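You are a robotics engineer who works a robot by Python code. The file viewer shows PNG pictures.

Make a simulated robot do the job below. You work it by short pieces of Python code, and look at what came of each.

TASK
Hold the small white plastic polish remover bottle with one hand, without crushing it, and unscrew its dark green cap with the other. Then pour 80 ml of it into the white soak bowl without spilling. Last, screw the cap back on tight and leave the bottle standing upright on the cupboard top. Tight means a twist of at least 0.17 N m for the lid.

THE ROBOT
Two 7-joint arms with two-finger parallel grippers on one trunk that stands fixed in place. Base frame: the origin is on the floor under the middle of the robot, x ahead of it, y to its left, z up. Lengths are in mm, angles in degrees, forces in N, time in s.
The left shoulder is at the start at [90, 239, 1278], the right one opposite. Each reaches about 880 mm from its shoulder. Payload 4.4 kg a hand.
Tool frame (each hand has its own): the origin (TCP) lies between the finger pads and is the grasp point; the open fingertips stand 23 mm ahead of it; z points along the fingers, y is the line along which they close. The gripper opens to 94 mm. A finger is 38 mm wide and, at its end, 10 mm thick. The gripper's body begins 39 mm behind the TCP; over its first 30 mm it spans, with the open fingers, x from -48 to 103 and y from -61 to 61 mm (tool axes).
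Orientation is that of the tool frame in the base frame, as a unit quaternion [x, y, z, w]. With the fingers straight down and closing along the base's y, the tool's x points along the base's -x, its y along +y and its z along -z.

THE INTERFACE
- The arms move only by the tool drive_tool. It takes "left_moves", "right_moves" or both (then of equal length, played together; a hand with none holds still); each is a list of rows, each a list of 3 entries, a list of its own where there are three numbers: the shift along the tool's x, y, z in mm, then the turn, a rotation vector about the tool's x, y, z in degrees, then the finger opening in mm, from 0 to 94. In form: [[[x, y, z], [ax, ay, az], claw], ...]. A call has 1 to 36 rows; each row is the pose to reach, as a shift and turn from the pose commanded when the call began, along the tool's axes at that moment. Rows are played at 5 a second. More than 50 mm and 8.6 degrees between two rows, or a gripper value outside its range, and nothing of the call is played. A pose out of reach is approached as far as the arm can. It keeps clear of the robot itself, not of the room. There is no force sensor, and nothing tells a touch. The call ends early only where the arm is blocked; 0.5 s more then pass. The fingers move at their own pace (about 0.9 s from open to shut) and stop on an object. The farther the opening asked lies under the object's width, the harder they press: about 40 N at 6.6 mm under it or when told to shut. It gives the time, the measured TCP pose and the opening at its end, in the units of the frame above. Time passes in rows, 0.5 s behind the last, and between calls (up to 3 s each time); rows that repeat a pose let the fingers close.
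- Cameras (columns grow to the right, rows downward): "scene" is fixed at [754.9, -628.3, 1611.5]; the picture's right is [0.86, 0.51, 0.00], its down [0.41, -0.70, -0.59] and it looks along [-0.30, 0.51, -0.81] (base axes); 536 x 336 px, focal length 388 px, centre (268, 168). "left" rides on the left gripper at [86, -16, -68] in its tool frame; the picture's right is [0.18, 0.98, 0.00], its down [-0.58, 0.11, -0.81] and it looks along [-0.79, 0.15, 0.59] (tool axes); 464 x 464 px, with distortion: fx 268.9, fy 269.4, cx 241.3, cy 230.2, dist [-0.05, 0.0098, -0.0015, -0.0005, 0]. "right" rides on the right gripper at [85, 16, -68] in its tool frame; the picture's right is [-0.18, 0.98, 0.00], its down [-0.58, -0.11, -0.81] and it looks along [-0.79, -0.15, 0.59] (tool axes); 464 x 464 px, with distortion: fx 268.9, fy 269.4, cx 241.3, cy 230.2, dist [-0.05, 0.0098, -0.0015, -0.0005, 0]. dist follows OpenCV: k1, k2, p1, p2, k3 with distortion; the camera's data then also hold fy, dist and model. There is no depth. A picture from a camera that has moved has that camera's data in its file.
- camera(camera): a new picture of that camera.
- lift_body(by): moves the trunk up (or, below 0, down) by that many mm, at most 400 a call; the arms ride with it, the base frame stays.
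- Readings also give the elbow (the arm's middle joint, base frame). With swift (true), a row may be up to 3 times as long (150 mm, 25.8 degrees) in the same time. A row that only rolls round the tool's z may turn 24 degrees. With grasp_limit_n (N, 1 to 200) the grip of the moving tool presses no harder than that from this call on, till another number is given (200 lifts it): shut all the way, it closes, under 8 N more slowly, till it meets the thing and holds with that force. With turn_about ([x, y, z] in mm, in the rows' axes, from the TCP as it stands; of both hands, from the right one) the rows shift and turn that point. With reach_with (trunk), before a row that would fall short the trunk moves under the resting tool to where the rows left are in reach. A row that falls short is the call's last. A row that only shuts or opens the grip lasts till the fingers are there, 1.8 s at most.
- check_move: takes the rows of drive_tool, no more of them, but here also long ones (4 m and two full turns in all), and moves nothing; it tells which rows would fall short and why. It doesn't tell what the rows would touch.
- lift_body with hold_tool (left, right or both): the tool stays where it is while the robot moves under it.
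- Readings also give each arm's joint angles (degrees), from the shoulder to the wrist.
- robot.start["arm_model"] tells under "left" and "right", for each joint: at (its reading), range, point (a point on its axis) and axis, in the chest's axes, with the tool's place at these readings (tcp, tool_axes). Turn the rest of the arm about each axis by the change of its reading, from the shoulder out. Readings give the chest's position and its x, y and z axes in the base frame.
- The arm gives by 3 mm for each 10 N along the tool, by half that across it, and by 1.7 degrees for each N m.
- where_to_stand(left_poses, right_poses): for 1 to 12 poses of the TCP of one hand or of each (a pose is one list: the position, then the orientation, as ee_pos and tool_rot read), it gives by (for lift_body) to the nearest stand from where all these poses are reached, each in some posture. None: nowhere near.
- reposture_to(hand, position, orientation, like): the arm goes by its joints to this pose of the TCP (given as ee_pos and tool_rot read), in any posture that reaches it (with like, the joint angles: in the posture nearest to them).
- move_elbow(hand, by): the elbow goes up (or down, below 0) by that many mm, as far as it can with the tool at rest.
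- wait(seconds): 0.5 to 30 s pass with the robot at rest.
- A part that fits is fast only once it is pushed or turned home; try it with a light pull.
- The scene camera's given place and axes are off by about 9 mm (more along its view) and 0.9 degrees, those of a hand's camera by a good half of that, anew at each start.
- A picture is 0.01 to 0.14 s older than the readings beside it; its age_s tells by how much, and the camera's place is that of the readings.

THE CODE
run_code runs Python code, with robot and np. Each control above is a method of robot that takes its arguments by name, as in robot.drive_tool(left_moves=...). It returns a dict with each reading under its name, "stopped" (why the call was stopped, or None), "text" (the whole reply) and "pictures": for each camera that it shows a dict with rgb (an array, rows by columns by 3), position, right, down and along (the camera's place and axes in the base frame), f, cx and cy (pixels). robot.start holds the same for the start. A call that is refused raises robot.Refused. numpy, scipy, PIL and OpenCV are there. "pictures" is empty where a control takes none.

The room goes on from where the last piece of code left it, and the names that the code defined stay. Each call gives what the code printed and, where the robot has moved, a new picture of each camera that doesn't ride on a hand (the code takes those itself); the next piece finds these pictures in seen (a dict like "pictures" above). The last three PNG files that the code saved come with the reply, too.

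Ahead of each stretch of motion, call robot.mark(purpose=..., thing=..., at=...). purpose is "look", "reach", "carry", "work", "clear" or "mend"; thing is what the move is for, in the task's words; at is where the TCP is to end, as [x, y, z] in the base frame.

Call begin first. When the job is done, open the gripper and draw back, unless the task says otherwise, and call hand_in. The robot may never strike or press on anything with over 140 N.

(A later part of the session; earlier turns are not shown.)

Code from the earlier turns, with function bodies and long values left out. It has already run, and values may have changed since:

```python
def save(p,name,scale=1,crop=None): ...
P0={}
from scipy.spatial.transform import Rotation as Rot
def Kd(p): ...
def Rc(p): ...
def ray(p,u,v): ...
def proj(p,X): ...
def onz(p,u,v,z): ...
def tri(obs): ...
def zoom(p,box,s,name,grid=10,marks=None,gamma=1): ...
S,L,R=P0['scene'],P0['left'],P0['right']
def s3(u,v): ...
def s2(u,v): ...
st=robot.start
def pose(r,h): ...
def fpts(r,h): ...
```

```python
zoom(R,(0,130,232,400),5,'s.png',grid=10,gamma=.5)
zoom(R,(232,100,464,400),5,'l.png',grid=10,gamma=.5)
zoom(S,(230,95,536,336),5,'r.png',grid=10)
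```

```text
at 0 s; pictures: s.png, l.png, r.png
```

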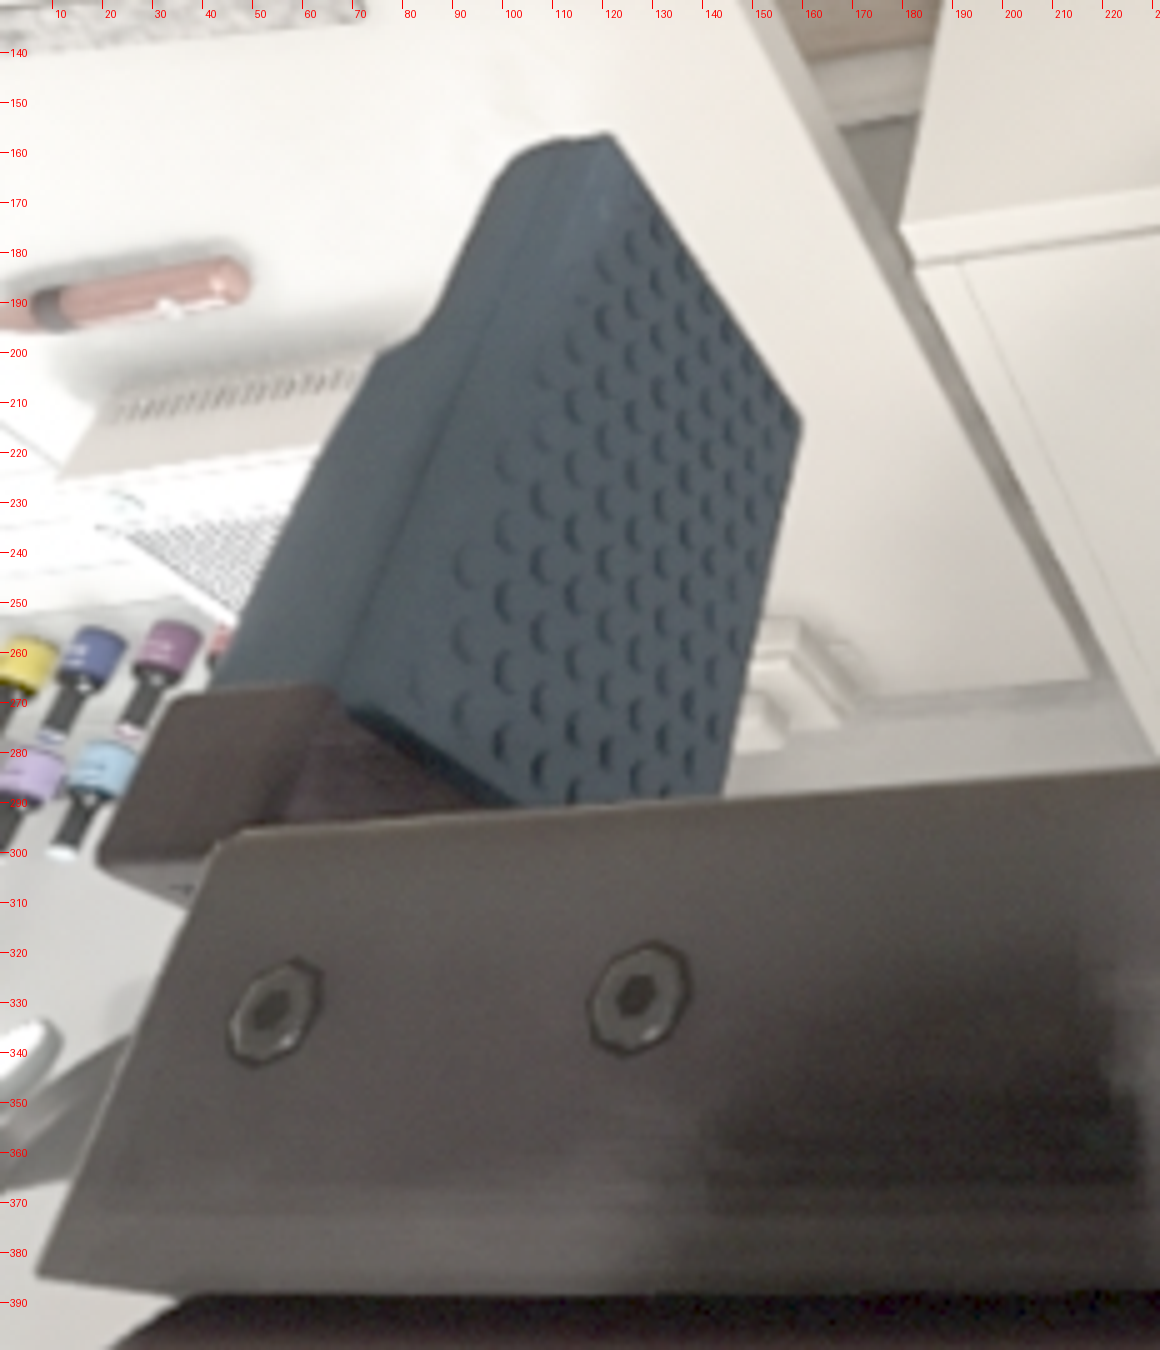

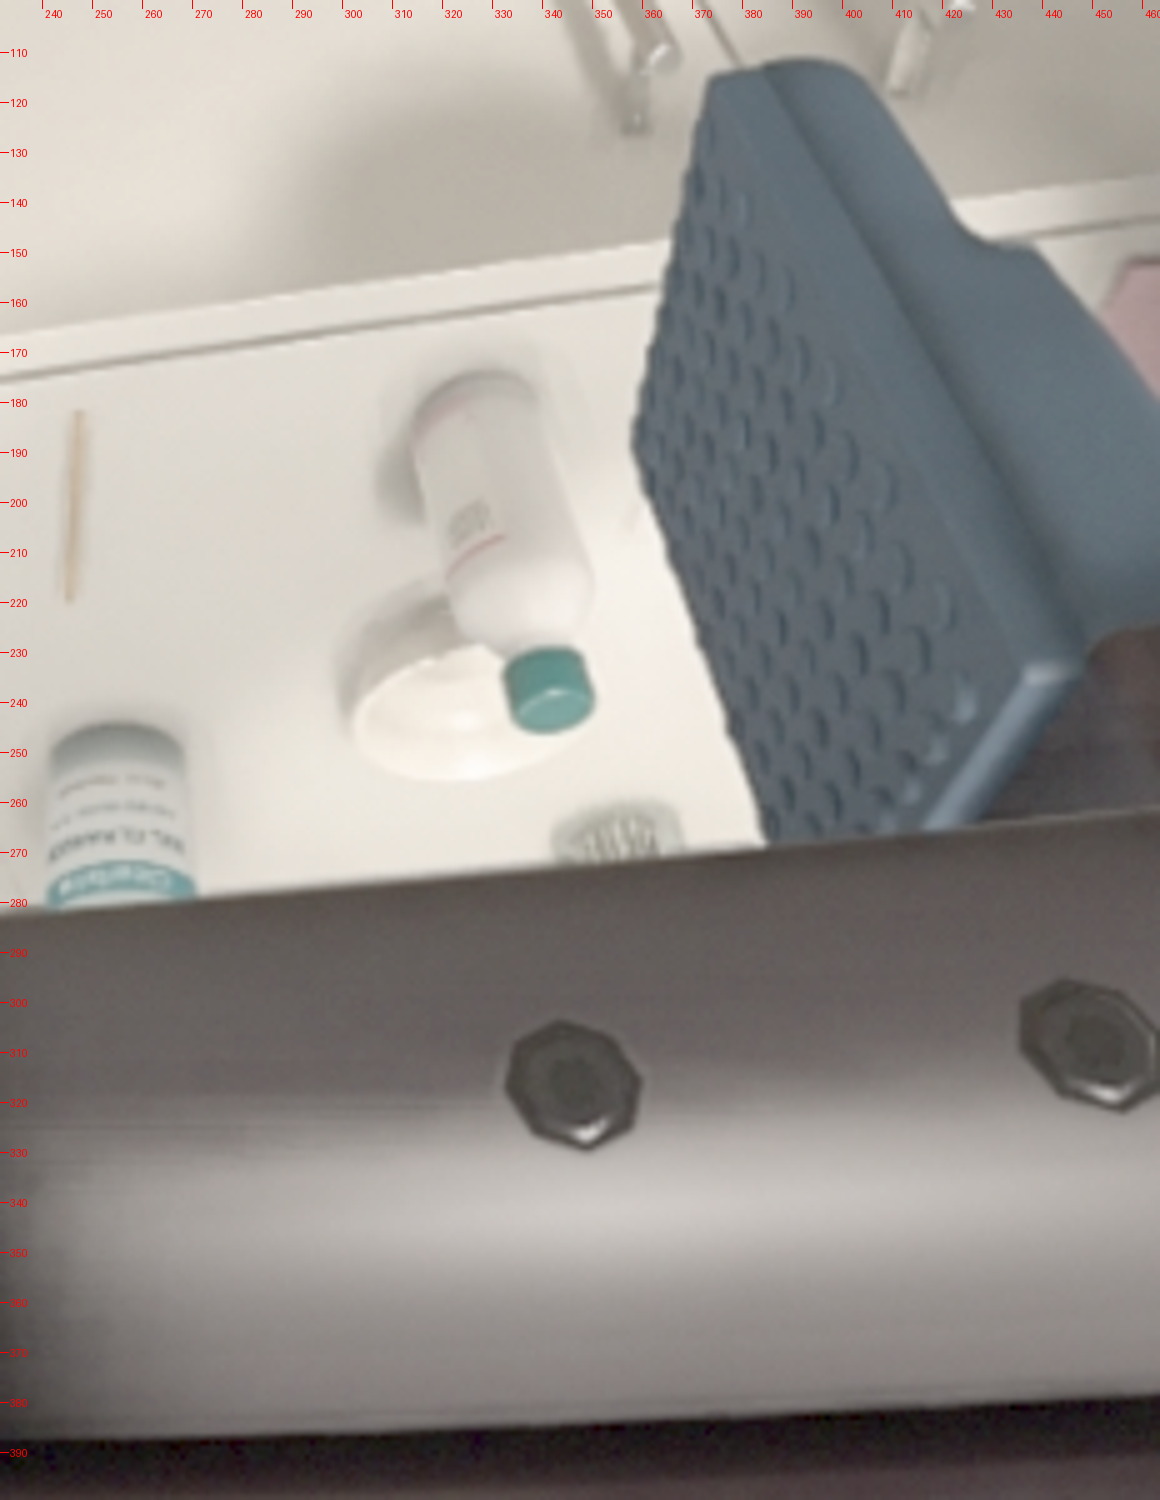

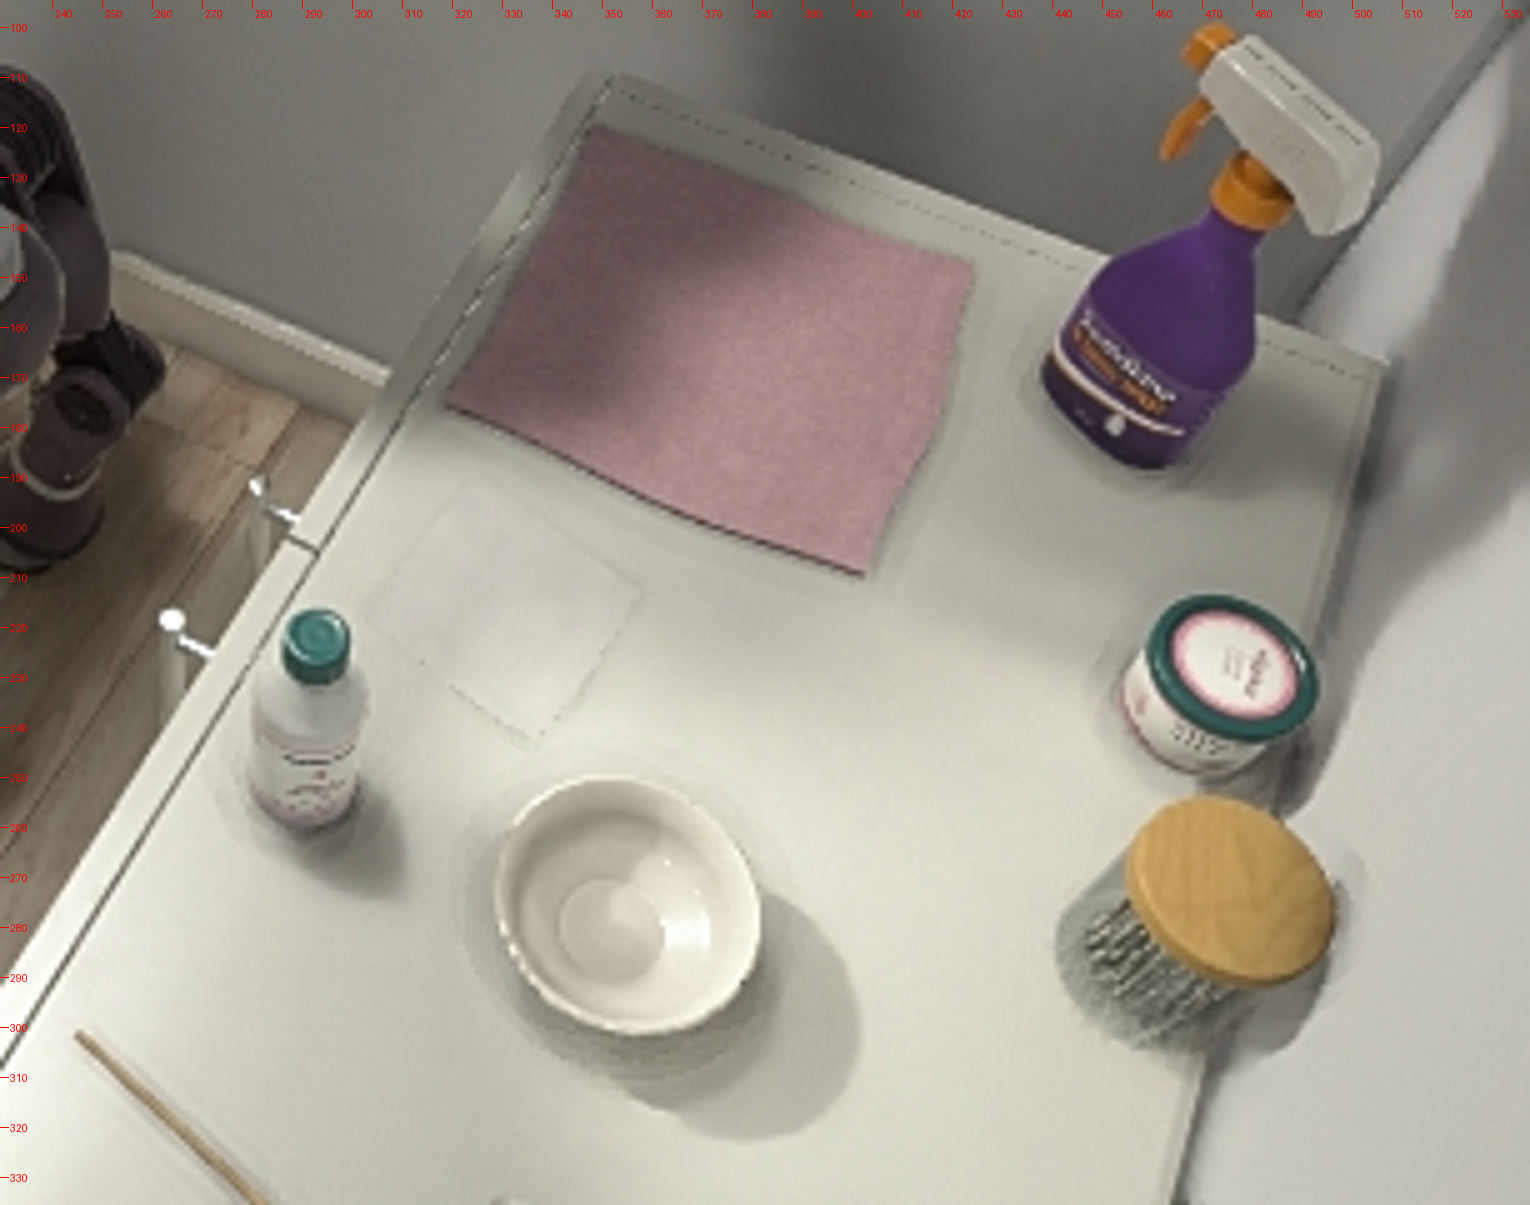

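```python
from scipy.optimize import least_squares
def tag(p,cam,r):
    p=dict(p); p['cam']=cam; p['r']={k:v for k,v in r.items() if k not in('pictures',)}; return p
S,L,R=tag(P0['scene'],'scene',st),tag(P0['left'],'left',st),tag(P0['right'],'right',st)
CAL={c:np.zeros(6) for c in('scene','left','right')}
def cor(p,cal=None):
    c=(cal or CAL)[p['cam']]; q=dict(p); M=Rc(p)
    U,_,Vt=np.linalg.svd(M); M=U@Vt
    q['position']=np.array(p['position'])+M@c[:3]
    M2=M@Rot.from_rotvec(np.radians(c[3:])).as_matrix()
    q['right'],q['down'],q['along']=M2[:,0],M2[:,1],M2[:,2]
    return q
# world observations: name -> list of (pic,u,v)
W={'cap':[(S,292.9,221.8),(L,17.2,149.4),(R,342.6,241.7)],
'h1':[(S,264,218.4),(L,99.8,14.6),(R,364.7,110.2)],
'h2':[(S,281,191.6),(L,166.7,27),(R,423.6,100.8)],
'c1':[(S,319,175.2),(L,202.3,100.5),(R,457,151.8)],
'c2':[(S,348.2,119.6),(L,335,119.5)],
'c3':[(S,424.8,147.2),(L,295.4,207.3)],
'c4':[(S,402.3,209),(L,198.7,197.4)],
'gap':[(S,293.3,205),(L,130.2,76)],
'gap2':[(S,287.6,202.2),(L,128.8,63)],
'k1':[(S,351,112),(L,356.5,118.3)],
'k2':[(S,507.3,166.5),(L,285.5,254)],
'stick':[(S,245.2,301.2),(R,247.3,181.5)],
't1':[(S,358.3,212.6),(L,170.5,159.8)],
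't2':[(S,323.5,190.6),(L,182.8,115)],
't3':[(S,301.8,216.3),(L,119.3,97)],
'jar':[(S,476.5,227.3),(L,195,252)],
'wood':[(S,475.8,272),(L,139.2,262.3)],
}
onTable=['k1','k2','t1','t2','t3','gap']
# tool-fixed points mirrored in y : name -> list of (pic,hand,sign,u,v)
T={'scr_o':[(L,'left',-1,76.3,298.4),(L,'left',1,388,320.7),(R,'right',-1,54.7,331.8),(R,'right',1,450.3,308.5)],
'scr_i':[(L,'left',-1,155.5,304.8),(L,'left',1,327.5,317.2),(R,'right',-1,127.3,329),(R,'right',1,346,316.4)],
'railc':[(L,'left',-1,21.8,341.4),(L,'left',1,424.3,361.8),(R,'right',-1,6.3,384.5)]}
F={'tipx+':[(L,'left',-1,124.7,136.2),(L,'left',1,345.2,170.8),(R,'right',-1,121.6,156),(R,'right',1,373.5,114.6)],
'tipx-':[(L,'left',-1,135.8,196.8),(L,'left',1,313.6,220.6),(R,'right',-1,160.2,214),(R,'right',1,357.8,188.5),
   (S,'left',-1,281.8,65.3),(S,'left',1,303.6,40.2),(S,'right',1,143.8,137.2),(S,'right',-1,105.8,175.8)],
'base+':[(L,'left',-1,79.5,240.5),(R,'right',1,436.5,234),(L,'left',1,379,271.5)]}
T0={'scr_o':[30,40,-45],'scr_i':[30,20,-45],'railc':[30,50,-55]}
F0={'tipx+':[18,0,22],'tipx-':[-18,0,22],'base+':[18,0,-20]}
EXTRA=[]
def solveBA(verbose=True):
    wn=list(W);tn=list(T);fn=list(F)
    x0=np.concatenate([CAL['scene'],CAL['left'],CAL['right']]+[tri([(cor(p),u,v) for p,u,v in W[n]])[0] for n in wn]+[T0[n] for n in tn]+[F0[n] for n in fn]+[[800.]])
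    def un(x):
        cal={'scene':x[:6],'left':x[6:12],'right':x[12:18]}
        pts=dict(zip(wn+tn+fn,x[18:-1].reshape(-1,3))); return cal,pts,x[-1]
    def res(x,lab=None):
        cal,pts,zt=un(x); out=[]; cache={}
        def C(p):
            if id(p) not in cache: cache[id(p)]=cor(p,cal)
            return cache[id(p)]
        def add(n,v):
            out.append(np.atleast_1d(v))
            if lab is not None: lab.append((n,np.round(v,1)))
        add('ps',cal['scene']/np.array([6,6,12,.7,.7,.7]))
        for h in('left','right'): add('p'+h,cal[h]/np.array([3,3,7,.5,.5,.5]))
        for n in wn:
            for p,u,v in W[n]: add(n+' '+p['cam'],(proj(C(p),pts[n])[0]-[u,v])/.6)
        for n in onTable: add(n+'z',(pts[n][2]-zt)/1.)
        for D,fing in((T,0),(F,1)):
            for n in D:
                for p,h,s,u,v in D[n]:
                    o,Rr=pose(p['r'],h); q=pts[n].copy()
                    q[1]=s*(q[1]+fing*p['r'][h+'_finger_gap']/2)
                    add(n+' '+p['cam'],(proj(C(p),o+Rr.apply(q))[0]-[u,v])/(.9 if fing else .6))
        add('f1',(pts['tipx+']-[18.5,0,22.5])/np.array([1,.5,1])); add('f2',(pts['tipx-']-[-18.5,0,22.5])/np.array([1,.5,1]))
        add('f3',np.array([pts['tipx+'][0]+pts['tipx-'][0],pts['tipx+'][2]-pts['tipx-'][2],pts['tipx+'][1]-pts['tipx-'][1],pts['base+'][1]-pts['tipx+'][1],pts['base+'][0]-pts['tipx+'][0]])/np.array([.2,.2,.2,.5,1]))
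        return np.concatenate(out)
    s=least_squares(res,x0,loss='soft_l1',x_scale='jac')
    cal,pts,zt=un(s.x); lab=[];res(s.x,lab)
    sd=np.sqrt(np.diag(np.linalg.inv(s.jac.T@s.jac)))
    _,ps,zs=un(sd)
    for c in cal: CAL[c]=cal[c].copy()
    if verbose:
        print({c:np.round(v,2) for c,v in cal.items()},'table',round(zt,1),round(zs,1),'cost',s.cost)
        for n in pts: print(n,np.round(pts[n],1),np.round(ps[n],1))
        print([l for l in lab if np.max(np.abs(l[1]))>1.5])
    return pts,zt
np.set_printoptions(suppress=True,precision=2,linewidth=160)
pts,ZT=solveBA()
```

```text
{'scene': array([10.06, -6.85, -0.57,  0.49,  0.53,  0.46]), 'left': array([ 2.22, -0.29, -5.28,  0.37, -0.05, -0.24]), 'right': array([-3.06,  1.24,  9.44, -0.29, -0.04,  0.1 ])} table 797.9 2.7 cost 18.183791732865377
cap [ 622.6 -272.1  934. ] [1.7 1.  1.9]
h1 [ 517.5 -206.6  750.3] [2.1 0.9 2.5]
h2 [ 516.5 -113.4  750.7] [2.1 1.  2.7]
c1 [591.5 -52.1 799.6] [2.1 1.1 2.7]
c2 [580.7 165.4 802.5] [2.5 2.6 4. ]
c3 [801.1 175.1 802. ] [3.4 2.9 3.7]
c4 [809.1 -44.  803.2] [2.9 1.8 3.3]
gap [ 574.1 -160.2  797.6] [2.  1.2 2.7]
gap2 [ 557.2 -160.3  794.9] [2.1 1.1 2.7]
k1 [574.1 202.1 797.8] [2.2 2.4 2.9]
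k2 [1008.3  220.6  797.9] [4.4 3.6 2.9]
stick [ 594.7 -419.   798.9] [2.2 1.3 2.8]
t1 [ 720.3 -103.4  798.1] [2.6 1.5 2.7]
t2 [622.8 -82.7 797.7] [2.4 1.5 2.8]
t3 [ 608.4 -180.3  798.7] [2.3 1.2 2.7]
jar [963.7 -39.8 848.3] [3.4 2.3 3.6]
wood [ 973.2 -170.1  887.9] [3.2 2.  3.4]
scr_o [ 25.8  39.5 -47.9] [0.9 0.7 1. ]
scr_i [ 25.8  21.7 -47.9] [1.  0.4 1. ]
railc [ 25.8  46.8 -58.2] [0.9 0.8 1. ]
tipx+ [18.4  0.6 22.6] [0.3 0.4 0.7]
tipx- [-18.4   0.7  22.6] [0.3 0.4 0.7]
base+ [ 18.7   0.5 -28.3] [0.7 0.6 0.9]
[('ps', array([ 1.7, -1.1, -0. ,  0.7,  0.8,  0.7])), ('t2 scene', array([ 2.4, -1.4])), ('tipx- left', array([0.7, 1.8]))]
at 0 s; pictures: none, as the robot has not moved
```

```python
def circ(c,r,n=40,ax=None):
    t=np.linspace(0,2*np.pi,n,endpoint=False); pts=np.stack([r*np.cos(t),r*np.sin(t),0*t],1)
    if ax is not None: pts=ax.apply(pts)
    return np.array(c)+pts
def fitcirc(obs,c0,r0,fix={}):
    # obs: list of (pic,[(u,v)...]) points on a horizontal circle
    def res(x):
        x=x.copy()
        for k,v in fix.items(): x[k]=v
        o=[]
        for p,uv in obs:
            q=cor(p)
            for u,v in uv:
                X=onz(q,u,v,x[2]); o.append(np.hypot(*(X[:2]-x[:2]))-x[3])
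        return np.array(o)
    s=least_squares(res,list(c0)+[r0]); return s.x,np.round(s.fun,1)
def z9(box,s,l): return [(box[0]+x/s-.5,box[1]+y/s-.5) for x,y in l]
rimS=z9((265,205),9,[(577,620),(610,493),(680,428),(780,403),(900,435),(1010,525),(1054,655),(1030,765),(950,845),(840,872),(720,840),(625,760)])
rimR=z9((285,160),9,[(160,765),(200,695),(290,648),(380,620),(200,832),(330,866),(450,848),(540,808)])
rimL=z9((0,70),8,[(380,815),(410,765),(480,728),(560,722),(640,735),(400,885),(455,940)])
print(fitcirc([(S,rimS),(R,rimR),(L,rimL)],[765,-270,840],55))
botS=z9((265,205),9,[(692,680),(720,615),(780,592),(850,620),(882,690),(850,762),(790,781),(720,750)])
for z in(800,803,806): print(fitcirc([(S,botS)],[765,-270,z],25,{2:z}))
prof=[(798,24),(804,26),(885,26),(900,23),(912,13),(918,15),(934,15)]
def bot(c,prof): return np.vstack([circ([c[0],c[1],z],r) for z,r in prof])
B=bot([622.6,-272.1],prof)
zoom(S,(265,205,325,275),14,'s.png',marks=proj(cor(S),B))
zoom(L,(0,70,90,165),11,'l.png',marks=proj(cor(L),B))
zoom(R,(300,165,365,255),12,'r.png',marks=proj(cor(R),B))
```

```text
(array([ 771.32, -268.96,  840.98,   55.28]), array([-0.4, -0.7, -0.4, -0.4, -1.8, -1.1, -1.5, -1. , -0.1,  0.9,  1.2,  1.3, -0.4,  0.4, -1.2,  0.3, -0.5,  2.3,  2.3,  1.4,  0.3, -1. , -0.2,  1.1,  2.4,
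       -0.1, -3.3]))
(array([ 771.41, -267.85,  800.  ,   22.96]), array([-0.4, -0.7,  0.2,  0.7, -0.4, -0.6,  0.2,  0.8]))
(array([ 771.37, -269.14,  811.59,   22.87]), array([-0.4, -0.7,  0.2,  0.7, -0.4, -0.6,  0.2,  0.8]))
(array([ 771.33, -270.43,  806.  ,   22.79]), array([-0.4, -0.7,  0.2,  0.7, -0.4, -0.6,  0.2,  0.8]))
at 0 s; pictures: s.png, l.png, r.png
```

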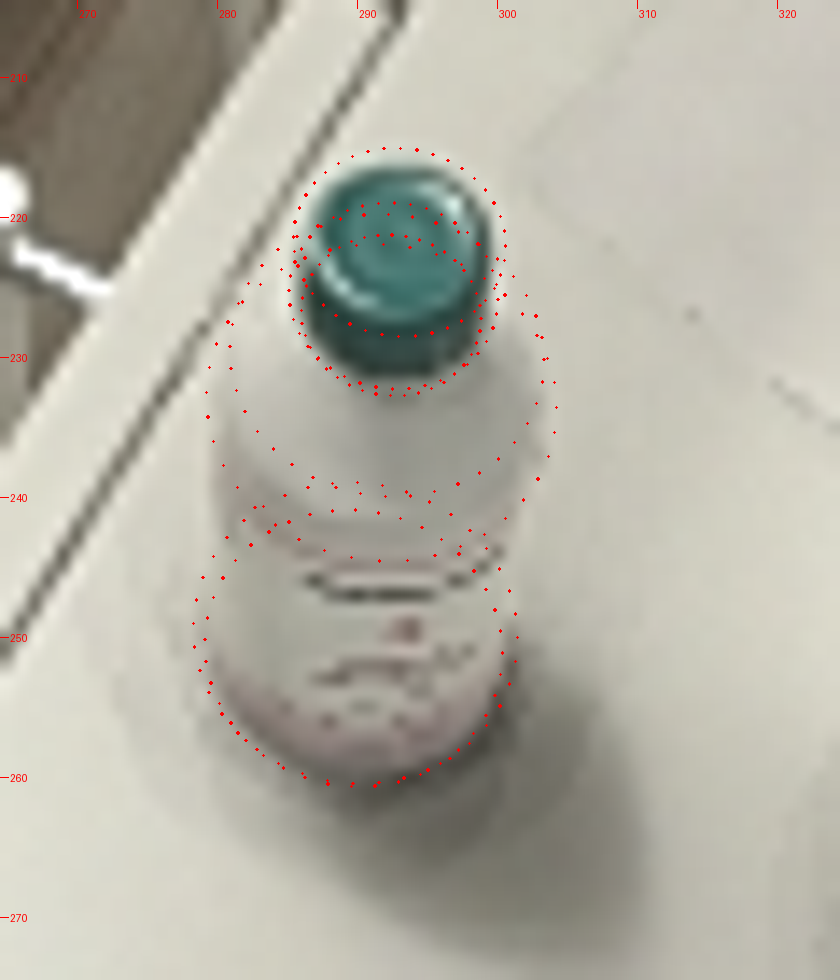

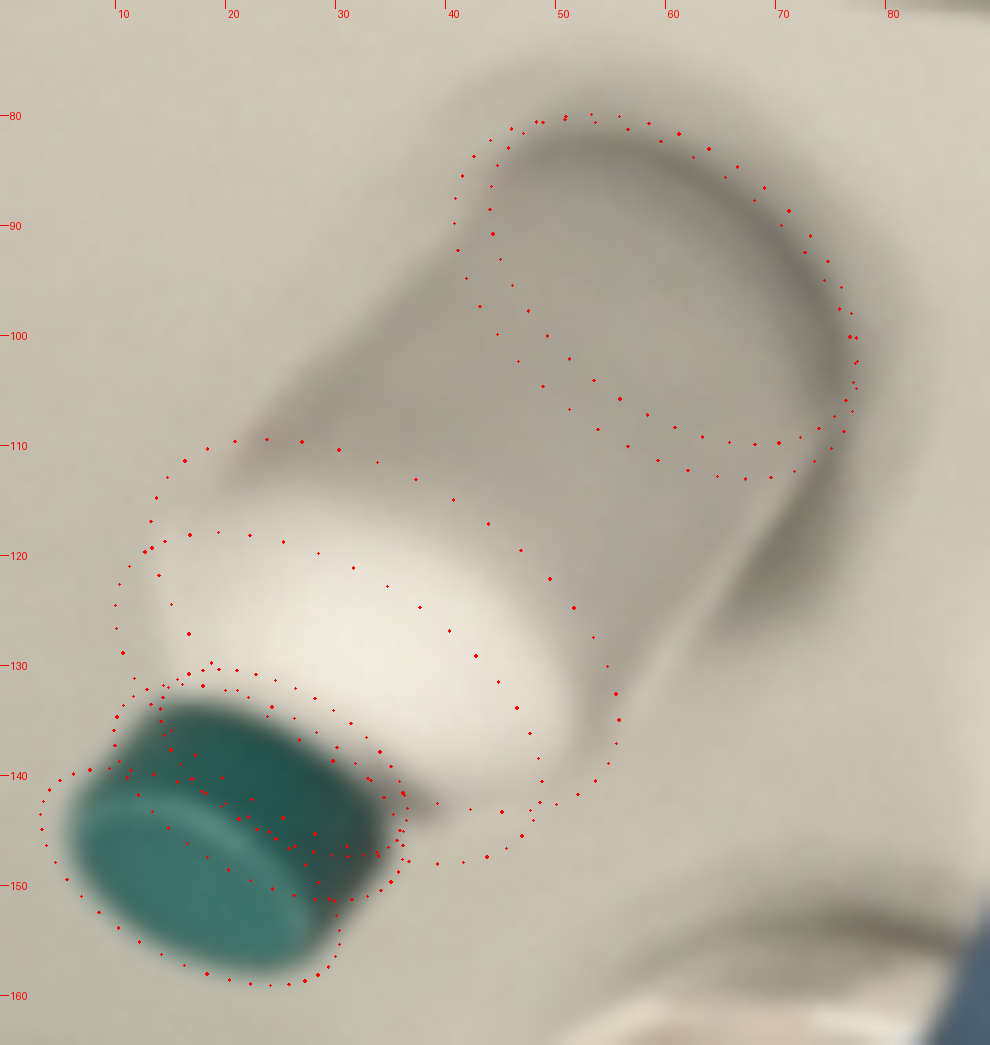

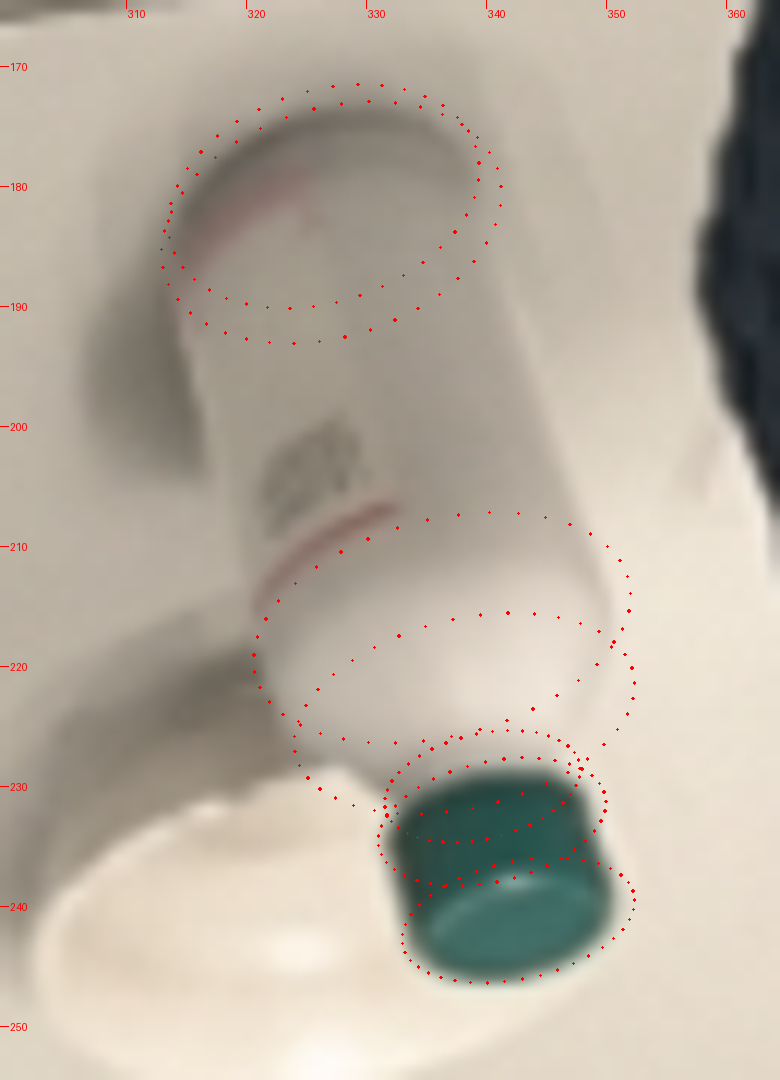

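```python
AM=st['arm_model']
def fk(h,q,chest=None,full=False):
    m=AM[h]; Rm=np.eye(3); t=np.zeros(3); P=[]
    for i in range(7):
        a=np.array(m['axis'][i]);a=a/np.linalg.norm(a); p=np.array(m['point'][i])
        P.append(Rm@p+t)
        Ri=Rot.from_rotvec(a*np.radians(q[i]-m['at'][i])).as_matrix()
        t=Rm@(p-Ri@p)+t; Rm=Rm@Ri
    pos=Rm@np.array(m['tcp'])+t; ax=Rm@np.array(m['tool_axes']).T
    cp,ca=chest if chest is not None else CH
    if full: return cp+ca@pos, ca@ax, np.array([cp+ca@p for p in P])
    return cp+ca@pos, ca@ax
def chest(r): return np.array(r['chest position']),np.array(r['chest axes']).T
CH=chest(st)
print(fk('left',st['left_joint angles'],full=True))
def ik(h,pos,Rr,q0,ch=None,w=0.02):
    rg=np.array(AM[h]['range']); M=Rr.as_matrix(); q0=np.clip(np.array(q0,float),rg[:,0]+1.01,rg[:,1]-1.01)
    def res(q):
        p,A=fk(h,q,ch); return np.concatenate([p-pos,Rot.from_matrix(A@M.T).as_rotvec()*300,w*(q-q0)])
    s=least_squares(res,q0,bounds=(rg[:,0]+1,rg[:,1]-1)); return s.x,np.linalg.norm(s.fun[:6])
def side(az,roll=0,pitch=0):
    z=np.array([np.cos(np.radians(az)),np.sin(np.radians(az)),0]); x=np.array([0,0,1.]); y=np.cross(z,x)
    return Rot.from_matrix(np.stack([x,y,z],1))*Rot.from_euler('y',-pitch,degrees=True)*Rot.from_euler('z',roll,degrees=True)
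def down(yaw): return Rot.from_euler('z',yaw,degrees=True)*Rot.from_quat([0,1,0,0])
def PQ(p,Rr): return [float(v) for v in p]+[float(v) for v in Rr.as_quat()]
print('cleanser',onz(cor(R),255,250,798),onz(cor(R),255,244,798),onz(cor(L),13,183,798))
BT=np.array([622.6,-272.1]);BW=np.array([771.3,-269.2])
for az in(-15,-30,-45,-60):
  for sg in (1,-1):
    Rp=side(az,sg*90); tp=np.r_[BW,880]-Rp.apply([80,0,0])
    r=robot.where_to_stand(left_poses=[PQ([*BT,862],side(az)),PQ(tp,Rp)],right_poses=[PQ([*BT,943],down(0)),PQ([*BT,1000],down(0))])
    print('A',az,sg,tp,r['text'])
for az in(0,20,40):
  for sg in (1,-1):
    Rp=side(az,sg*90); tp=np.r_[BW,880]-Rp.apply([80,0,0])
    r=robot.where_to_stand(right_poses=[PQ([*BT,862],side(az)),PQ(tp,Rp)],left_poses=[PQ([*BT,943],down(0)),PQ([*BT,1000],down(0))])
    print('B',az,sg,tp,r['text'])
```

```text
(array([ 459.77,  -15.81, 1138.69]), array([[-1., -0., -0.],
       [-0.,  1., -0.],
       [ 0., -0., -1.]]), array([[  67.99,  171.7 , 1259.87],
       [  91.11,  239.4 , 1278.66],
       [ 197.4 ,  275.81, 1279.54],
       [ 455.54,  330.84, 1283.32],
       [ 478.39,  218.25, 1289.52],
       [ 459.85,  -15.77, 1300.65],
       [ 459.76,  -15.78, 1245.63]]))
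cleanser [ 839.94 -440.34  798.  ] [ 811.44 -436.19  798.  ] [ 843.49 -442.15  798.  ]
A -15 1 [ 792.01 -191.93  880.  ] by: -200.0
A -15 -1 [ 750.59 -346.47  880.  ] by: None
A -30 1 [ 811.3  -199.92  880.  ] by: -200.0
A -30 -1 [ 731.3  -338.48  880.  ] by: -200.0
A -45 1 [ 827.87 -212.63  880.  ] by: -200.0
A -45 -1 [ 714.73 -325.77  880.  ] by: -200.0
A -60 1 [ 840.58 -229.2   880.  ] by: -200.0
A -60 -1 [ 702.02 -309.2   880.  ] by: -200.0
B 0 1 [ 771.3 -189.2  880. ] by: None
B 0 -1 [ 771.3 -349.2  880. ] by: None
B 20 1 [ 743.94 -194.02  880.  ] by: None
B 20 -1 [ 798.66 -344.38  880.  ] by: None
B 40 1 [ 719.88 -207.92  880.  ] by: None
B 40 -1 [ 822.72 -330.48  880.  ] by: None
at 0 s; pictures: scene
```

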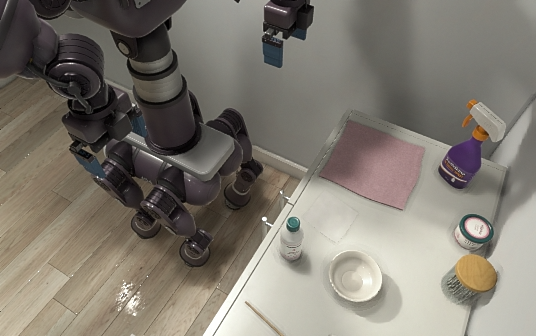

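```python
ch=(CH[0]-[0,0,200],CH[1])
def track(h,poses,q,ch=None,show=True):
    out=[]
    for p,Rr in poses:
        q,e=ik(h,np.array(p,float),Rr,q,ch); out.append((q,e))
    if show:
        for i in sorted(set(list(range(0,len(poses),max(1,len(poses)//5)))+[len(poses)-1])):
            q,e=out[i]; print('  ',i,np.round(q),round(e,1),'elbow',np.round(fk(h,q,ch,True)[2][3]))
    return out
def lerp(p0,R0,p1,R1,n,long=False):
    rv=(R0.inv()*R1).as_rotvec()
    if long: rv=rv*(1-2*np.pi/np.linalg.norm(rv))
    return [(np.array(p0)+(np.array(p1)-p0)*s,R0*Rot.from_rotvec(rv*s)) for s in np.linspace(0,1,n+1)[1:]]
for az in(-25,-40):
  d=side(az).apply([0,0,1])
  for long in(False,True):
    print(az,long,np.degrees((down(0).inv()*side(az)).as_rotvec()))
    g=np.r_[BT,862]
    o=track('left',lerp(np.array([459.4,-16.7,939]),down(0),g-90*d,side(az),20,long)+lerp(g-90*d,side(az),g,side(az),3),st['left_joint angles'],ch)
    if o[-1][1]<2:
      for sg in(1,-1):
        Rp=side(az,sg*90); tp=np.r_[BW,880]-Rp.apply([80,0,0]); print(' pour',sg)
        track('left',lerp(g,side(az),tp,Rp,3),o[-1][0],ch)
print('right')
o=track('right',lerp(np.array([320.4,-377.8,905]),down(0),np.r_[BT,943],down(0),10),st['right_joint angles'],ch)
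```

```text
-25 False [ 113.44   25.15 -113.44]
   0 [ 86.  36. -67. 113.  91. -89.  99.] 0.0 elbow [ 455.  334. 1070.]
   4 [ 76.  35. -62. 113.  81. -71. 119.] 0.0 elbow [ 444.  348. 1007.]
   8 [ 64.  30. -57. 114.  59. -57. 144.] 0.0 elbow [420. 340. 922.]
   12 [ 47.  15. -49. 111.  25. -51. 167.] 0.0 elbow [353. 279. 805.]
   16 [ 23. -14. -37. 102.  -7. -40. 171.] 0.0 elbow [199. 127. 726.]
   20 [ 20. -22. -28.  90.  -6. -21. 171.] 77.6 elbow [176.  83. 737.]
   22 [ 33. -22. -22.  76.  -0. -17. 171.] 85.4 elbow [238.  76. 766.]
-25 True [ 113.44   25.15 -113.44]
   0 [ 91.  33. -72. 110.  91. -97.  89.] 0.0 elbow [ 462.  300. 1094.]
   4 [ 102.   18.  -85.   98.   84. -109.   64.] 0.0 elbow [ 461.  187. 1128.]
   8 [ 111.    5.  -99.   91.   72. -112.   36.] 0.0 elbow [ 431.   93. 1150.]
   12 [ 119.   -6. -114.   89.   57. -105.   12.] 0.0 elbow [ 391.   25. 1162.]
   16 [ 126.  -13. -127.   90.   40.  -91.   -5.] 0.0 elbow [ 355.  -17. 1172.]
   20 [ 129.  -17. -138.   84.   24.  -72.  -15.] 0.0 elbow [ 339.  -34. 1167.]
   22 [ 123.  -18. -142.   69.   24.  -62.  -19.] 0.0 elbow [ 352.  -29. 1135.]
 pour 1
   0 [ 118.  -15. -146.   62.   19.  -56.  -47.] 0.0 elbow [ 376.   -4. 1122.]
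   1 [ 111.  -11. -146.   52.   12.  -48.  -79.] 0.0 elbow [ 403.   29. 1096.]
   2 [ 102.   -9. -146.   35.    5.  -37. -109.] 0.0 elbow [ 417.   53. 1050.]
 pour -1
   0 [ 113.  -16. -136.   56.   18.  -56.   -0.] 0.0 elbow [ 378.   -5. 1097.]
   1 [ 103.  -18. -130.   37.   13.  -46.   20.] 0.0 elbow [ 378.   -1. 1041.]
   2 [ 90. -22. -91.  15. -20. -32.  32.] 20.1 elbow [355.  -9. 981.]
-40 False [ 104.09   37.89 -104.09]
   0 [ 86.  36. -67. 112.  92. -89.  98.] 0.0 elbow [ 455.  334. 1070.]
   4 [ 77.  35. -61. 110.  87. -72. 114.] 0.0 elbow [ 445.  348. 1010.]
   8 [ 66.  32. -57. 110.  73. -56. 133.] 0.0 elbow [424. 347. 938.]
   12 [ 51.  21. -50. 108.  47. -45. 156.] 0.0 elbow [376. 310. 838.]
   16 [ 34.   1. -40. 102.  17. -39. 171.] 0.0 elbow [275. 207. 743.]
   20 [ 24. -22. -28.  87.   1. -24. 171.] 8.3 elbow [198.  80. 746.]
   22 [ 36. -22. -24.  73.   5. -18. 171.] 21.6 elbow [253.  71. 778.]
-40 True [ 104.09   37.89 -104.09]
   0 [ 92.  33. -72. 111.  90. -97.  89.] 0.0 elbow [ 461.  301. 1096.]
   4 [ 103.   19.  -87.  101.   80. -108.   65.] 0.0 elbow [ 460.  191. 1136.]
   8 [ 113.    6. -103.   97.   65. -109.   40.] 0.0 elbow [ 432.  100. 1163.]
   12 [ 121.   -4. -119.   96.   48. -101.   19.] 0.0 elbow [ 393.   33. 1179.]
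   16 [ 129.  -12. -135.   96.   27.  -87.    7.] 0.0 elbow [ 353.  -13. 1187.]
   20 [ 130.  -16. -146.   87.    6.  -70.   -1.] 0.0 elbow [ 342.  -28. 1175.]
   22 [ 123.  -16. -146.   72.    4.  -60.   -5.] 0.0 elbow [ 361.  -18. 1143.]
 pour 1
   0 [ 115.  -10. -146.   62.   -5.  -52.  -35.] 0.0 elbow [ 396.   22. 1120.]
   1 [ 107.   -7. -146.   47.  -15.  -42.  -62.] 0.0 elbow [ 417.   51. 1082.]
   2 [  90.  -11. -146.   10.  -44.  -22.  -69.] 2.7 elbow [406.  61. 976.]
 pour -1
   0 [ 114.  -12. -138.   62.   -3.  -52.   15.] 0.0 elbow [ 392.   15. 1114.]
   1 [ 106.  -10. -129.   49.  -10.  -43.   36.] 0.0 elbow [ 404.   31. 1071.]
   2 [  97.  -16. -122.   27.  -20.  -29.   65.] 0.0 elbow [ 386.   16. 1013.]
right
   0 [-11. 133.  -3. 139. 108. -46.  43.] 0.0 elbow [ 142. -521. 1302.]
   2 [-26. 141.  14. 129. 117. -45.  40.] 0.0 elbow [ 198. -486. 1314.]
   4 [-37. 146.  25. 118. 124. -47.  36.] 0.0 elbow [ 242. -460. 1308.]
   6 [-53. 146.  45. 106. 121. -57.  38.] 0.0 elbow [ 279. -467. 1266.]
   8 [-65. 146.  63.  97. 116. -65.  38.] 23.4 elbow [ 299. -474. 1229.]
   9 [-65. 146.  64.  95. 116. -65.  37.] 48.5 elbow [ 299. -474. 1229.]
at 0 s; pictures: none, as the robot has not moved
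```

```python
rng=np.random.default_rng(0)
def allik(h,p,Rr,ch,n=60):
    rg=np.array(AM[h]['range']); out=[]
    for i in range(n):
        q,e=ik(h,np.array(p,float),Rr,rng.uniform(rg[:,0],rg[:,1]),ch,w=0.003)
        if e<1: out.append(q)
    out.sort(key=lambda q:(np.sign(q[5]),fk(h,q,ch,True)[2][3][2]))
    last=None
    for q in out:
        if last is not None and np.max(np.abs(q-last))<15: continue
        last=q; print('  ',np.round(q),'elbow',np.round(fk(h,q,ch,True)[2][3]),'margin',round(np.min(np.minimum(q-rg[:,0],rg[:,1]-q))))
for az in(-30,-45):
    print('left',az); allik('left',np.r_[BT,862],side(az),ch)
print('right'); allik('right',np.r_[BT,943],down(0),ch)
def rows_for(p0,R0,poses,grip):
    rows=[]
    for i,(p,Rr) in enumerate(poses):
        g=grip[i] if hasattr(grip,'__len__') else grip
        rows.append([[float(v) for v in R0.inv().apply(np.array(p)-p0)],[float(v) for v in np.degrees((R0.inv()*Rr).as_rotvec())],float(g)])
    return rows
pl,Rl=pose(st,'left');pr,Rr_=pose(st,'right')
print(robot.check_move(right_moves=rows_for(pr,Rr_,lerp(pr,Rr_,np.r_[BT,1143],down(0),10),94)))
for az in(-30,-45):
  for long in(False,True):
    d=side(az).apply([0,0,1]);g=np.r_[BT,1062]
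    print(az,long,robot.check_move(left_moves=rows_for(pl,Rl,lerp(pl,Rl,g-90*d,side(az),26,long)+lerp(g-90*d,side(az),g,side(az),3),94))['text'])
```

```text
left -30
   [  39.  -22.  -31.   70.  -46.  -26. -134.] elbow [261.  65. 786.] margin 1
   [  46.  -14.  -42.   71.  -45.  -34. -119.] elbow [305. 100. 797.] margin 9
   [ 79.   3. -86.  72. -24. -58. -73.] elbow [432. 139. 955.] margin 26
   [  93.    2. -103.   72.  -13.  -62.  -57.] elbow [ 441.  111. 1028.] margin 25
   [ 125.  -20. -146.   71.   19.  -60.  -11.] elbow [ 344.  -35. 1140.] margin 1
   [ 39. -22. -31.  70. 134.  26.  46.] elbow [261.  65. 786.] margin 1
   [ 54.  -7. -54.  71. 139.  42.  75.] elbow [351. 128. 827.] margin 16
   [ 69.   1. -73.  72. 149.  52.  94.] elbow [409. 146. 898.] margin 15
   [ 123.  -17. -143.   71. -163.   61.  165.] elbow [ 356.  -24. 1139.] margin 1
left -45
   [ 38. -22. -24.  72.   8. -19. 171.] elbow [258.  69. 781.] margin 1
   [  40.  -17.  -30.   72.   -2.  -19. -171.] elbow [279.  91. 783.] margin 1
   [  52.   -4.  -49.   73.  -26.  -24. -121.] elbow [349. 148. 816.] margin 19
   [  59.    1.  -60.   73.  -32.  -28. -102.] elbow [383. 166. 850.] margin 24
   [ 67.   5. -70.  73. -33. -33. -86.] elbow [412. 175. 891.] margin 28
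   [ 78.   7. -84.  74. -32. -40. -69.] elbow [438. 171. 951.] margin 30
   [  93.    6. -105.   73.  -26.  -49.  -47.] elbow [ 450.  136. 1038.] margin 29
   [ 122.  -15. -146.   72.   -4.  -59.   -2.] elbow [ 370.   -8. 1143.] margin 1
   [ 48.  -8. -44.  73. 159.  21.  47.] elbow [329. 134. 802.] margin 5
   [ 55.  -2. -54.  73. 151.  25.  68.] elbow [364. 156. 829.] margin 13
right
   [  59.   51.  -31.   94.   73. -114.   43.] elbow [ 370. -469.  973.] margin 1
   [  84.  -21.   74.   95.  -72. -114.  -50.] elbow [396. -45. 973.] margin 1
   [  70.   61.  -52.   95.   86. -100.   46.] elbow [ 363. -496. 1049.] margin 15
   [102. -22. 101.  95. -86. -98. -54.] elbow [ 394.  -15. 1059.] margin 1
   [100.  68. -97.  95. 106. -75.  43.] elbow [ 357. -482. 1183.] margin 40
   [ 110.   66. -112.   95.  113.  -68.   41.] elbow [ 357. -461. 1224.] margin 35
   [ 130.   -5.  146.   94. -114.  -66.  -48.] elbow [ 386.  -53. 1232.] margin 1
   [ 115.   64. -120.   95.  118.  -64.   38.] elbow [ 357. -447. 1244.] margin 27
   [ 127.   56. -141.   94.  133.  -53.   29.] elbow [ 360. -394. 1296.] margin 6
   [  59.   51.  -31.   94. -107.  114. -137.] elbow [ 370. -469.  973.] margin 1
   [ 84. -21.  74.  95. 108. 114. 130.] elbow [396. -45. 973.] margin 1
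   [  62.   55.  -38.   94. -102.  109. -135.] elbow [ 367. -481.  998.] margin 6
   [104. -22. 103.  95.  93.  97. 126.] elbow [ 394.  -14. 1067.] margin 1
   [  73.   63.  -58.   95.  -91.   96. -134.] elbow [ 362. -498. 1069.] margin 19
   [107. -21. 108.  95.  91.  94. 126.] elbow [ 393.  -13. 1082.] margin 2
   [  78.   65.  -65.   95.  -87.   92. -134.] elbow [ 361. -499. 1093.] margin 23
   [127.  -9. 140.  94.  71.  71. 130.] elbow [ 387.  -39. 1207.] margin 7
   [ 111.   65. -114.   95.  -66.   67. -140.] elbow [ 357. -458. 1229.] margin 32
   [130.  -5. 146.  94.  66.  66. 132.] elbow [ 386.  -53. 1232.] margin 1
   [ 118.   63. -124.   95.  -60.   62. -143.] elbow [ 358. -439. 1255.] margin 23
   [ 130.   53. -146.   94.  -41.   50. -154.] elbow [ 361. -376. 1308.] margin 1
{'stopped': None, 'text': 'right hand would fall short: row 9, 10 (row 9: joint 1, 2 at its end (1 is at the shoulder); short by 22.0 mm and 0.0 degrees; another posture of the arm reaches the last pose; with reach_with the robot looks for a place from which the rows are in reach)', 'right hand would fall short': 'row 9, 10 (row 9: joint 1, 2 at its end (1 is at the shoulder); short by 22.0 mm and 0.0 degrees; another posture of the arm reaches the last pose; with reach_with the robot looks for a place from which the rows are in reach)', 'pictures': {}}
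-30 False every row is in reach
-30 True left hand would fall short: row 14, 15, 16, 17, 18, 19, 20, 21, 22, 23, 24, 25, 26, 27, 28, 29 (row 14: the arm would meet the robot's body; short by 4.0 mm and 3.0 degrees; another posture of the arm reaches the last pose; with reach_with the robot looks for a place from which the rows are in reach)
-45 False every row is in reach
-45 True left hand would fall short: row 23, 24, 25, 26, 27, 28, 29 (row 23: the arm would meet the robot's body; short by 1.0 mm and 45.0 degrees; another posture of the arm reaches the last pose; with reach_with the robot looks for a place from which the rows are in reach)
at 0 s; pictures: scene
```

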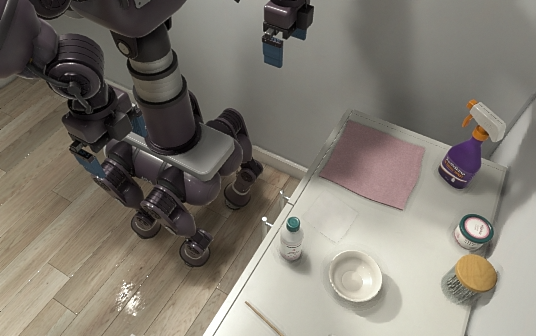

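```python
DZ=230
ch=(CH[0]-[0,0,DZ],CH[1])
AZ=-28; d=side(AZ).apply([0,0,1]); ZG=858
qL,e=ik('left',np.r_[BT,ZG],side(AZ),[80,3,-86,75,-24,-58,-73],ch); print(qL,e)
preL=np.r_[BT,ZG+15]-75*d
qLp,e=ik('left',preL,side(AZ),qL,ch); print(preL,qLp,e,fk('left',qLp,ch,True)[2])
for s in np.linspace(0,1,11):
    q=np.array(st['left_joint angles'])*(1-s)+qLp*s; p,A,P=fk('left',q,CH,True); print(np.round(p),np.round(A[:,2],2),np.round(P[3]),np.round(P[5]))
Rp=side(AZ,85); tp=np.r_[BW,880]-side(AZ,90).apply([90,0,0])
track('left',lerp(np.r_[BT,ZG],side(AZ),tp,Rp,4),qL,ch)
qR,e=ik('right',np.r_[BT,943],down(0),[90,68,-85,95,100,-82,43],ch); print(qR,e)
preR=np.r_[BT,1010]
qRp,e=ik('right',preR,down(-115),qR+[0,0,0,0,0,0,115],ch); print(qRp,e,fk('right',qRp,ch,True)[2])
for s in np.linspace(0,1,11):
    q=np.array(st['right_joint angles'])*(1-s)+qRp*s; p,A,P=fk('right',q,CH,True); print(np.round(p),np.round(A[:,2],2),np.round(P[3]),np.round(P[5]))
```

```text
[ 81.41   3.09 -84.42  73.85 -20.28 -60.64 -75.79] 0.0007876855682982604
[ 556.38 -236.89  873.  ] [ 79.96   9.14 -84.97  92.75 -19.39 -72.76 -80.11] 0.0028910655947059173 [[  67.99  171.7  1029.87]
 [  90.59  240.33 1045.67]
 [ 198.34  231.02 1015.22]
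 [ 445.41  178.47  938.58]
 [ 455.68   67.1   911.63]
 [ 413.38 -160.86  873.14]
 [ 461.96 -186.67  873.07]]
[ 460.  -16. 1139.] [-0. -0. -1.] [ 456.  331. 1283.] [ 460.  -16. 1301.]
[ 486.  -36. 1121.] [ 0.15 -0.03 -0.99] [ 459.  316. 1271.] [ 462.  -31. 1281.]
[ 511.  -56. 1107.] [ 0.3  -0.06 -0.95] [ 461.  301. 1260.] [ 462.  -46. 1261.]
[ 533.  -76. 1096.] [ 0.44 -0.09 -0.89] [ 463.  286. 1248.] [ 461.  -61. 1241.]
[ 552.  -97. 1090.] [ 0.57 -0.12 -0.81] [ 463.  270. 1236.] [ 459.  -76. 1221.]
[ 566. -118. 1086.] [ 0.69 -0.17 -0.71] [ 463.  255. 1224.] [ 455.  -91. 1200.]
[ 576. -141. 1086.] [ 0.78 -0.22 -0.58] [ 461.  240. 1213.] [ 449. -106. 1180.]
[ 580. -164. 1088.] [ 0.85 -0.27 -0.45] [ 459.  224. 1201.] [ 442. -120. 1160.]
[ 579. -188. 1092.] [ 0.89 -0.33 -0.3 ] [ 455.  209. 1190.] [ 434. -134. 1141.]
[ 571. -212. 1097.] [ 0.9  -0.4  -0.15] [ 451.  194. 1179.] [ 424. -148. 1122.]
[ 556. -237. 1103.] [ 0.88 -0.47 -0.  ] [ 445.  178. 1169.] [ 413. -161. 1103.]
   0 [ 87.   6. -91.  69. -17. -56. -88.] 0.0 elbow [447. 143. 977.]
   1 [  92.    6.  -98.   62.  -15.  -50. -100.] 0.0 elbow [ 451.  138. 1007.]
   2 [  96.    5. -106.   53.  -14.  -42. -111.] 0.0 elbow [ 449.  127. 1023.]
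   3 [  97.    2. -114.   39.  -16.  -33. -121.] 0.0 elbow [ 442.  108. 1018.]
[ 93.27  68.45 -83.13  94.56 102.51 -84.5   44.54] 0.00040440718632872395
[ 98.47  69.11 -81.03  92.02 106.19 -90.97 158.35] 0.0009643908148842019 [[  67.92 -169.9  1029.87]
 [  91.09 -236.49 1052.37]
 [ 161.82 -317.99 1083.61]
 [ 350.61 -487.07 1157.34]
 [ 451.73 -433.4  1168.02]
 [ 622.62 -272.14 1171.97]
 [ 622.62 -272.11 1116.94]]
[ 321. -376. 1106.] [-0.  0. -1.] [ 112. -530. 1500.] [ 321. -377. 1268.]
[ 353. -398. 1117.] [ 0.07  0.04 -1.  ] [  95. -555. 1469.] [ 343. -404. 1279.]
[ 384. -413. 1124.] [ 0.11  0.08 -0.99] [  91. -576. 1434.] [ 366. -426. 1285.]
[ 414. -421. 1128.] [ 0.13  0.12 -0.98] [ 101. -592. 1399.] [ 393. -441. 1288.]
[ 446. -420. 1131.] [ 0.13  0.17 -0.98] [ 123. -601. 1368.] [ 424. -447. 1289.]
[ 479. -411. 1135.] [ 0.12  0.2  -0.97] [ 156. -602. 1344.] [ 460. -443. 1292.]
[ 512. -393. 1142.] [ 0.09  0.22 -0.97] [ 196. -595. 1329.] [ 498. -428. 1300.]
[ 545. -368. 1155.] [ 0.06  0.21 -0.98] [ 239. -580. 1326.] [ 536. -401. 1314.]
[ 575. -338. 1175.] [ 0.02  0.17 -0.99] [ 282. -556. 1335.] [ 572. -366. 1335.]
[ 602. -306. 1204.] [ 0.   0.1 -1. ] [ 320. -525. 1356.] [ 601. -322. 1365.]
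[ 623. -272. 1240.] [ 0. -0. -1.] [ 351. -487. 1387.] [ 623. -272. 1402.]
at 0 s; pictures: none, as the robot has not moved
```

```python
LOG=[]
def brief(r):
    print('t',r['t'],'stopped',r['stopped'])
    for h in('left','right'):
        p,Rr=pose(r,h); print(h,p,np.array(r[h+'_tool_rot']).tolist(),'gap',r[h+'_finger_gap'],'q',r[h+'_joint angles'])
    print('chest',r['chest position'],r['chest axes'][0])
def snap(cams=('left','right')):
    out={}
    for c in cams:
        r=robot.camera(camera=c); rr=dict(CUR); rr.update({k:v for k,v in r.items() if k.startswith(('left','right'))})
        out[c]=tag(r['pictures'][c],c,rr)
    return out
preL=np.r_[BT,ZG+35]-90*d; preR=np.r_[BT,1030]
qLp,e=ik('left',preL,side(AZ),qLp,ch); qRp,e2=ik('right',preR,down(-115),qRp,ch); print(qLp,e,qRp,e2)
robot.mark(purpose='reach',thing='polish remover bottle',at=[float(v) for v in preL+[0,0,DZ]])
r=robot.reposture_to(hand='left',position=[float(v) for v in preL+[0,0,DZ]],orientation=[float(v) for v in side(AZ).as_quat()],like=[float(v) for v in qLp])
brief(r)
robot.mark(purpose='reach',thing='dark green cap',at=[float(v) for v in preR+[0,0,DZ]])
r=robot.reposture_to(hand='right',position=[float(v) for v in preR+[0,0,DZ]],orientation=[float(v) for v in down(-115).as_quat()],like=[float(v) for v in qRp])
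brief(r); CUR=r
P1=snap(('left','right','scene'))
save(P1['left'],'l.png',2);save(P1['right'],'r.png',2)
```

```text
[ 80.96  10.6  -83.84  97.27 -17.64 -75.49 -82.04] 0.0007766750809360854 [100.04  69.1  -80.46  90.88 107.18 -92.96 157.94] 0.0003279507866583185
t 4.8 stopped None
left [ 541.6 -230.6 1123.7] [0.686, -0.171, 0.686, 0.172] gap 94.0 q [81.0, 10.7, -83.9, 97.4, -17.6, -75.4, -82.0]
right [ 320.4 -377.8 1104.8] [-0.002, 1.0, 0.002, -0.001] gap 94.2 q [1.0, 131.6, -16.3, 143.8, 104.8, -46.5, 42.9]
chest [48.0, 1.0, 1261.3] [0.9978, 0.0, -0.0665]
t 10.6 stopped None
left [ 544.1 -230.4 1122.6] [0.686, -0.171, 0.686, 0.172] gap 94.0 q [80.6, 10.6, -84.0, 97.1, -17.9, -75.1, -81.7]
right [ 622.5 -271.  1260.6] [0.843, 0.538, 0.001, -0.002] gap 94.2 q [97.5, 68.6, -77.1, 90.7, 105.8, -94.3, 158.3]
chest [46.6, 0.4, 1262.6] [0.998, 0.0, -0.063]
at 11 s; pictures: scene, l.png, r.png
```

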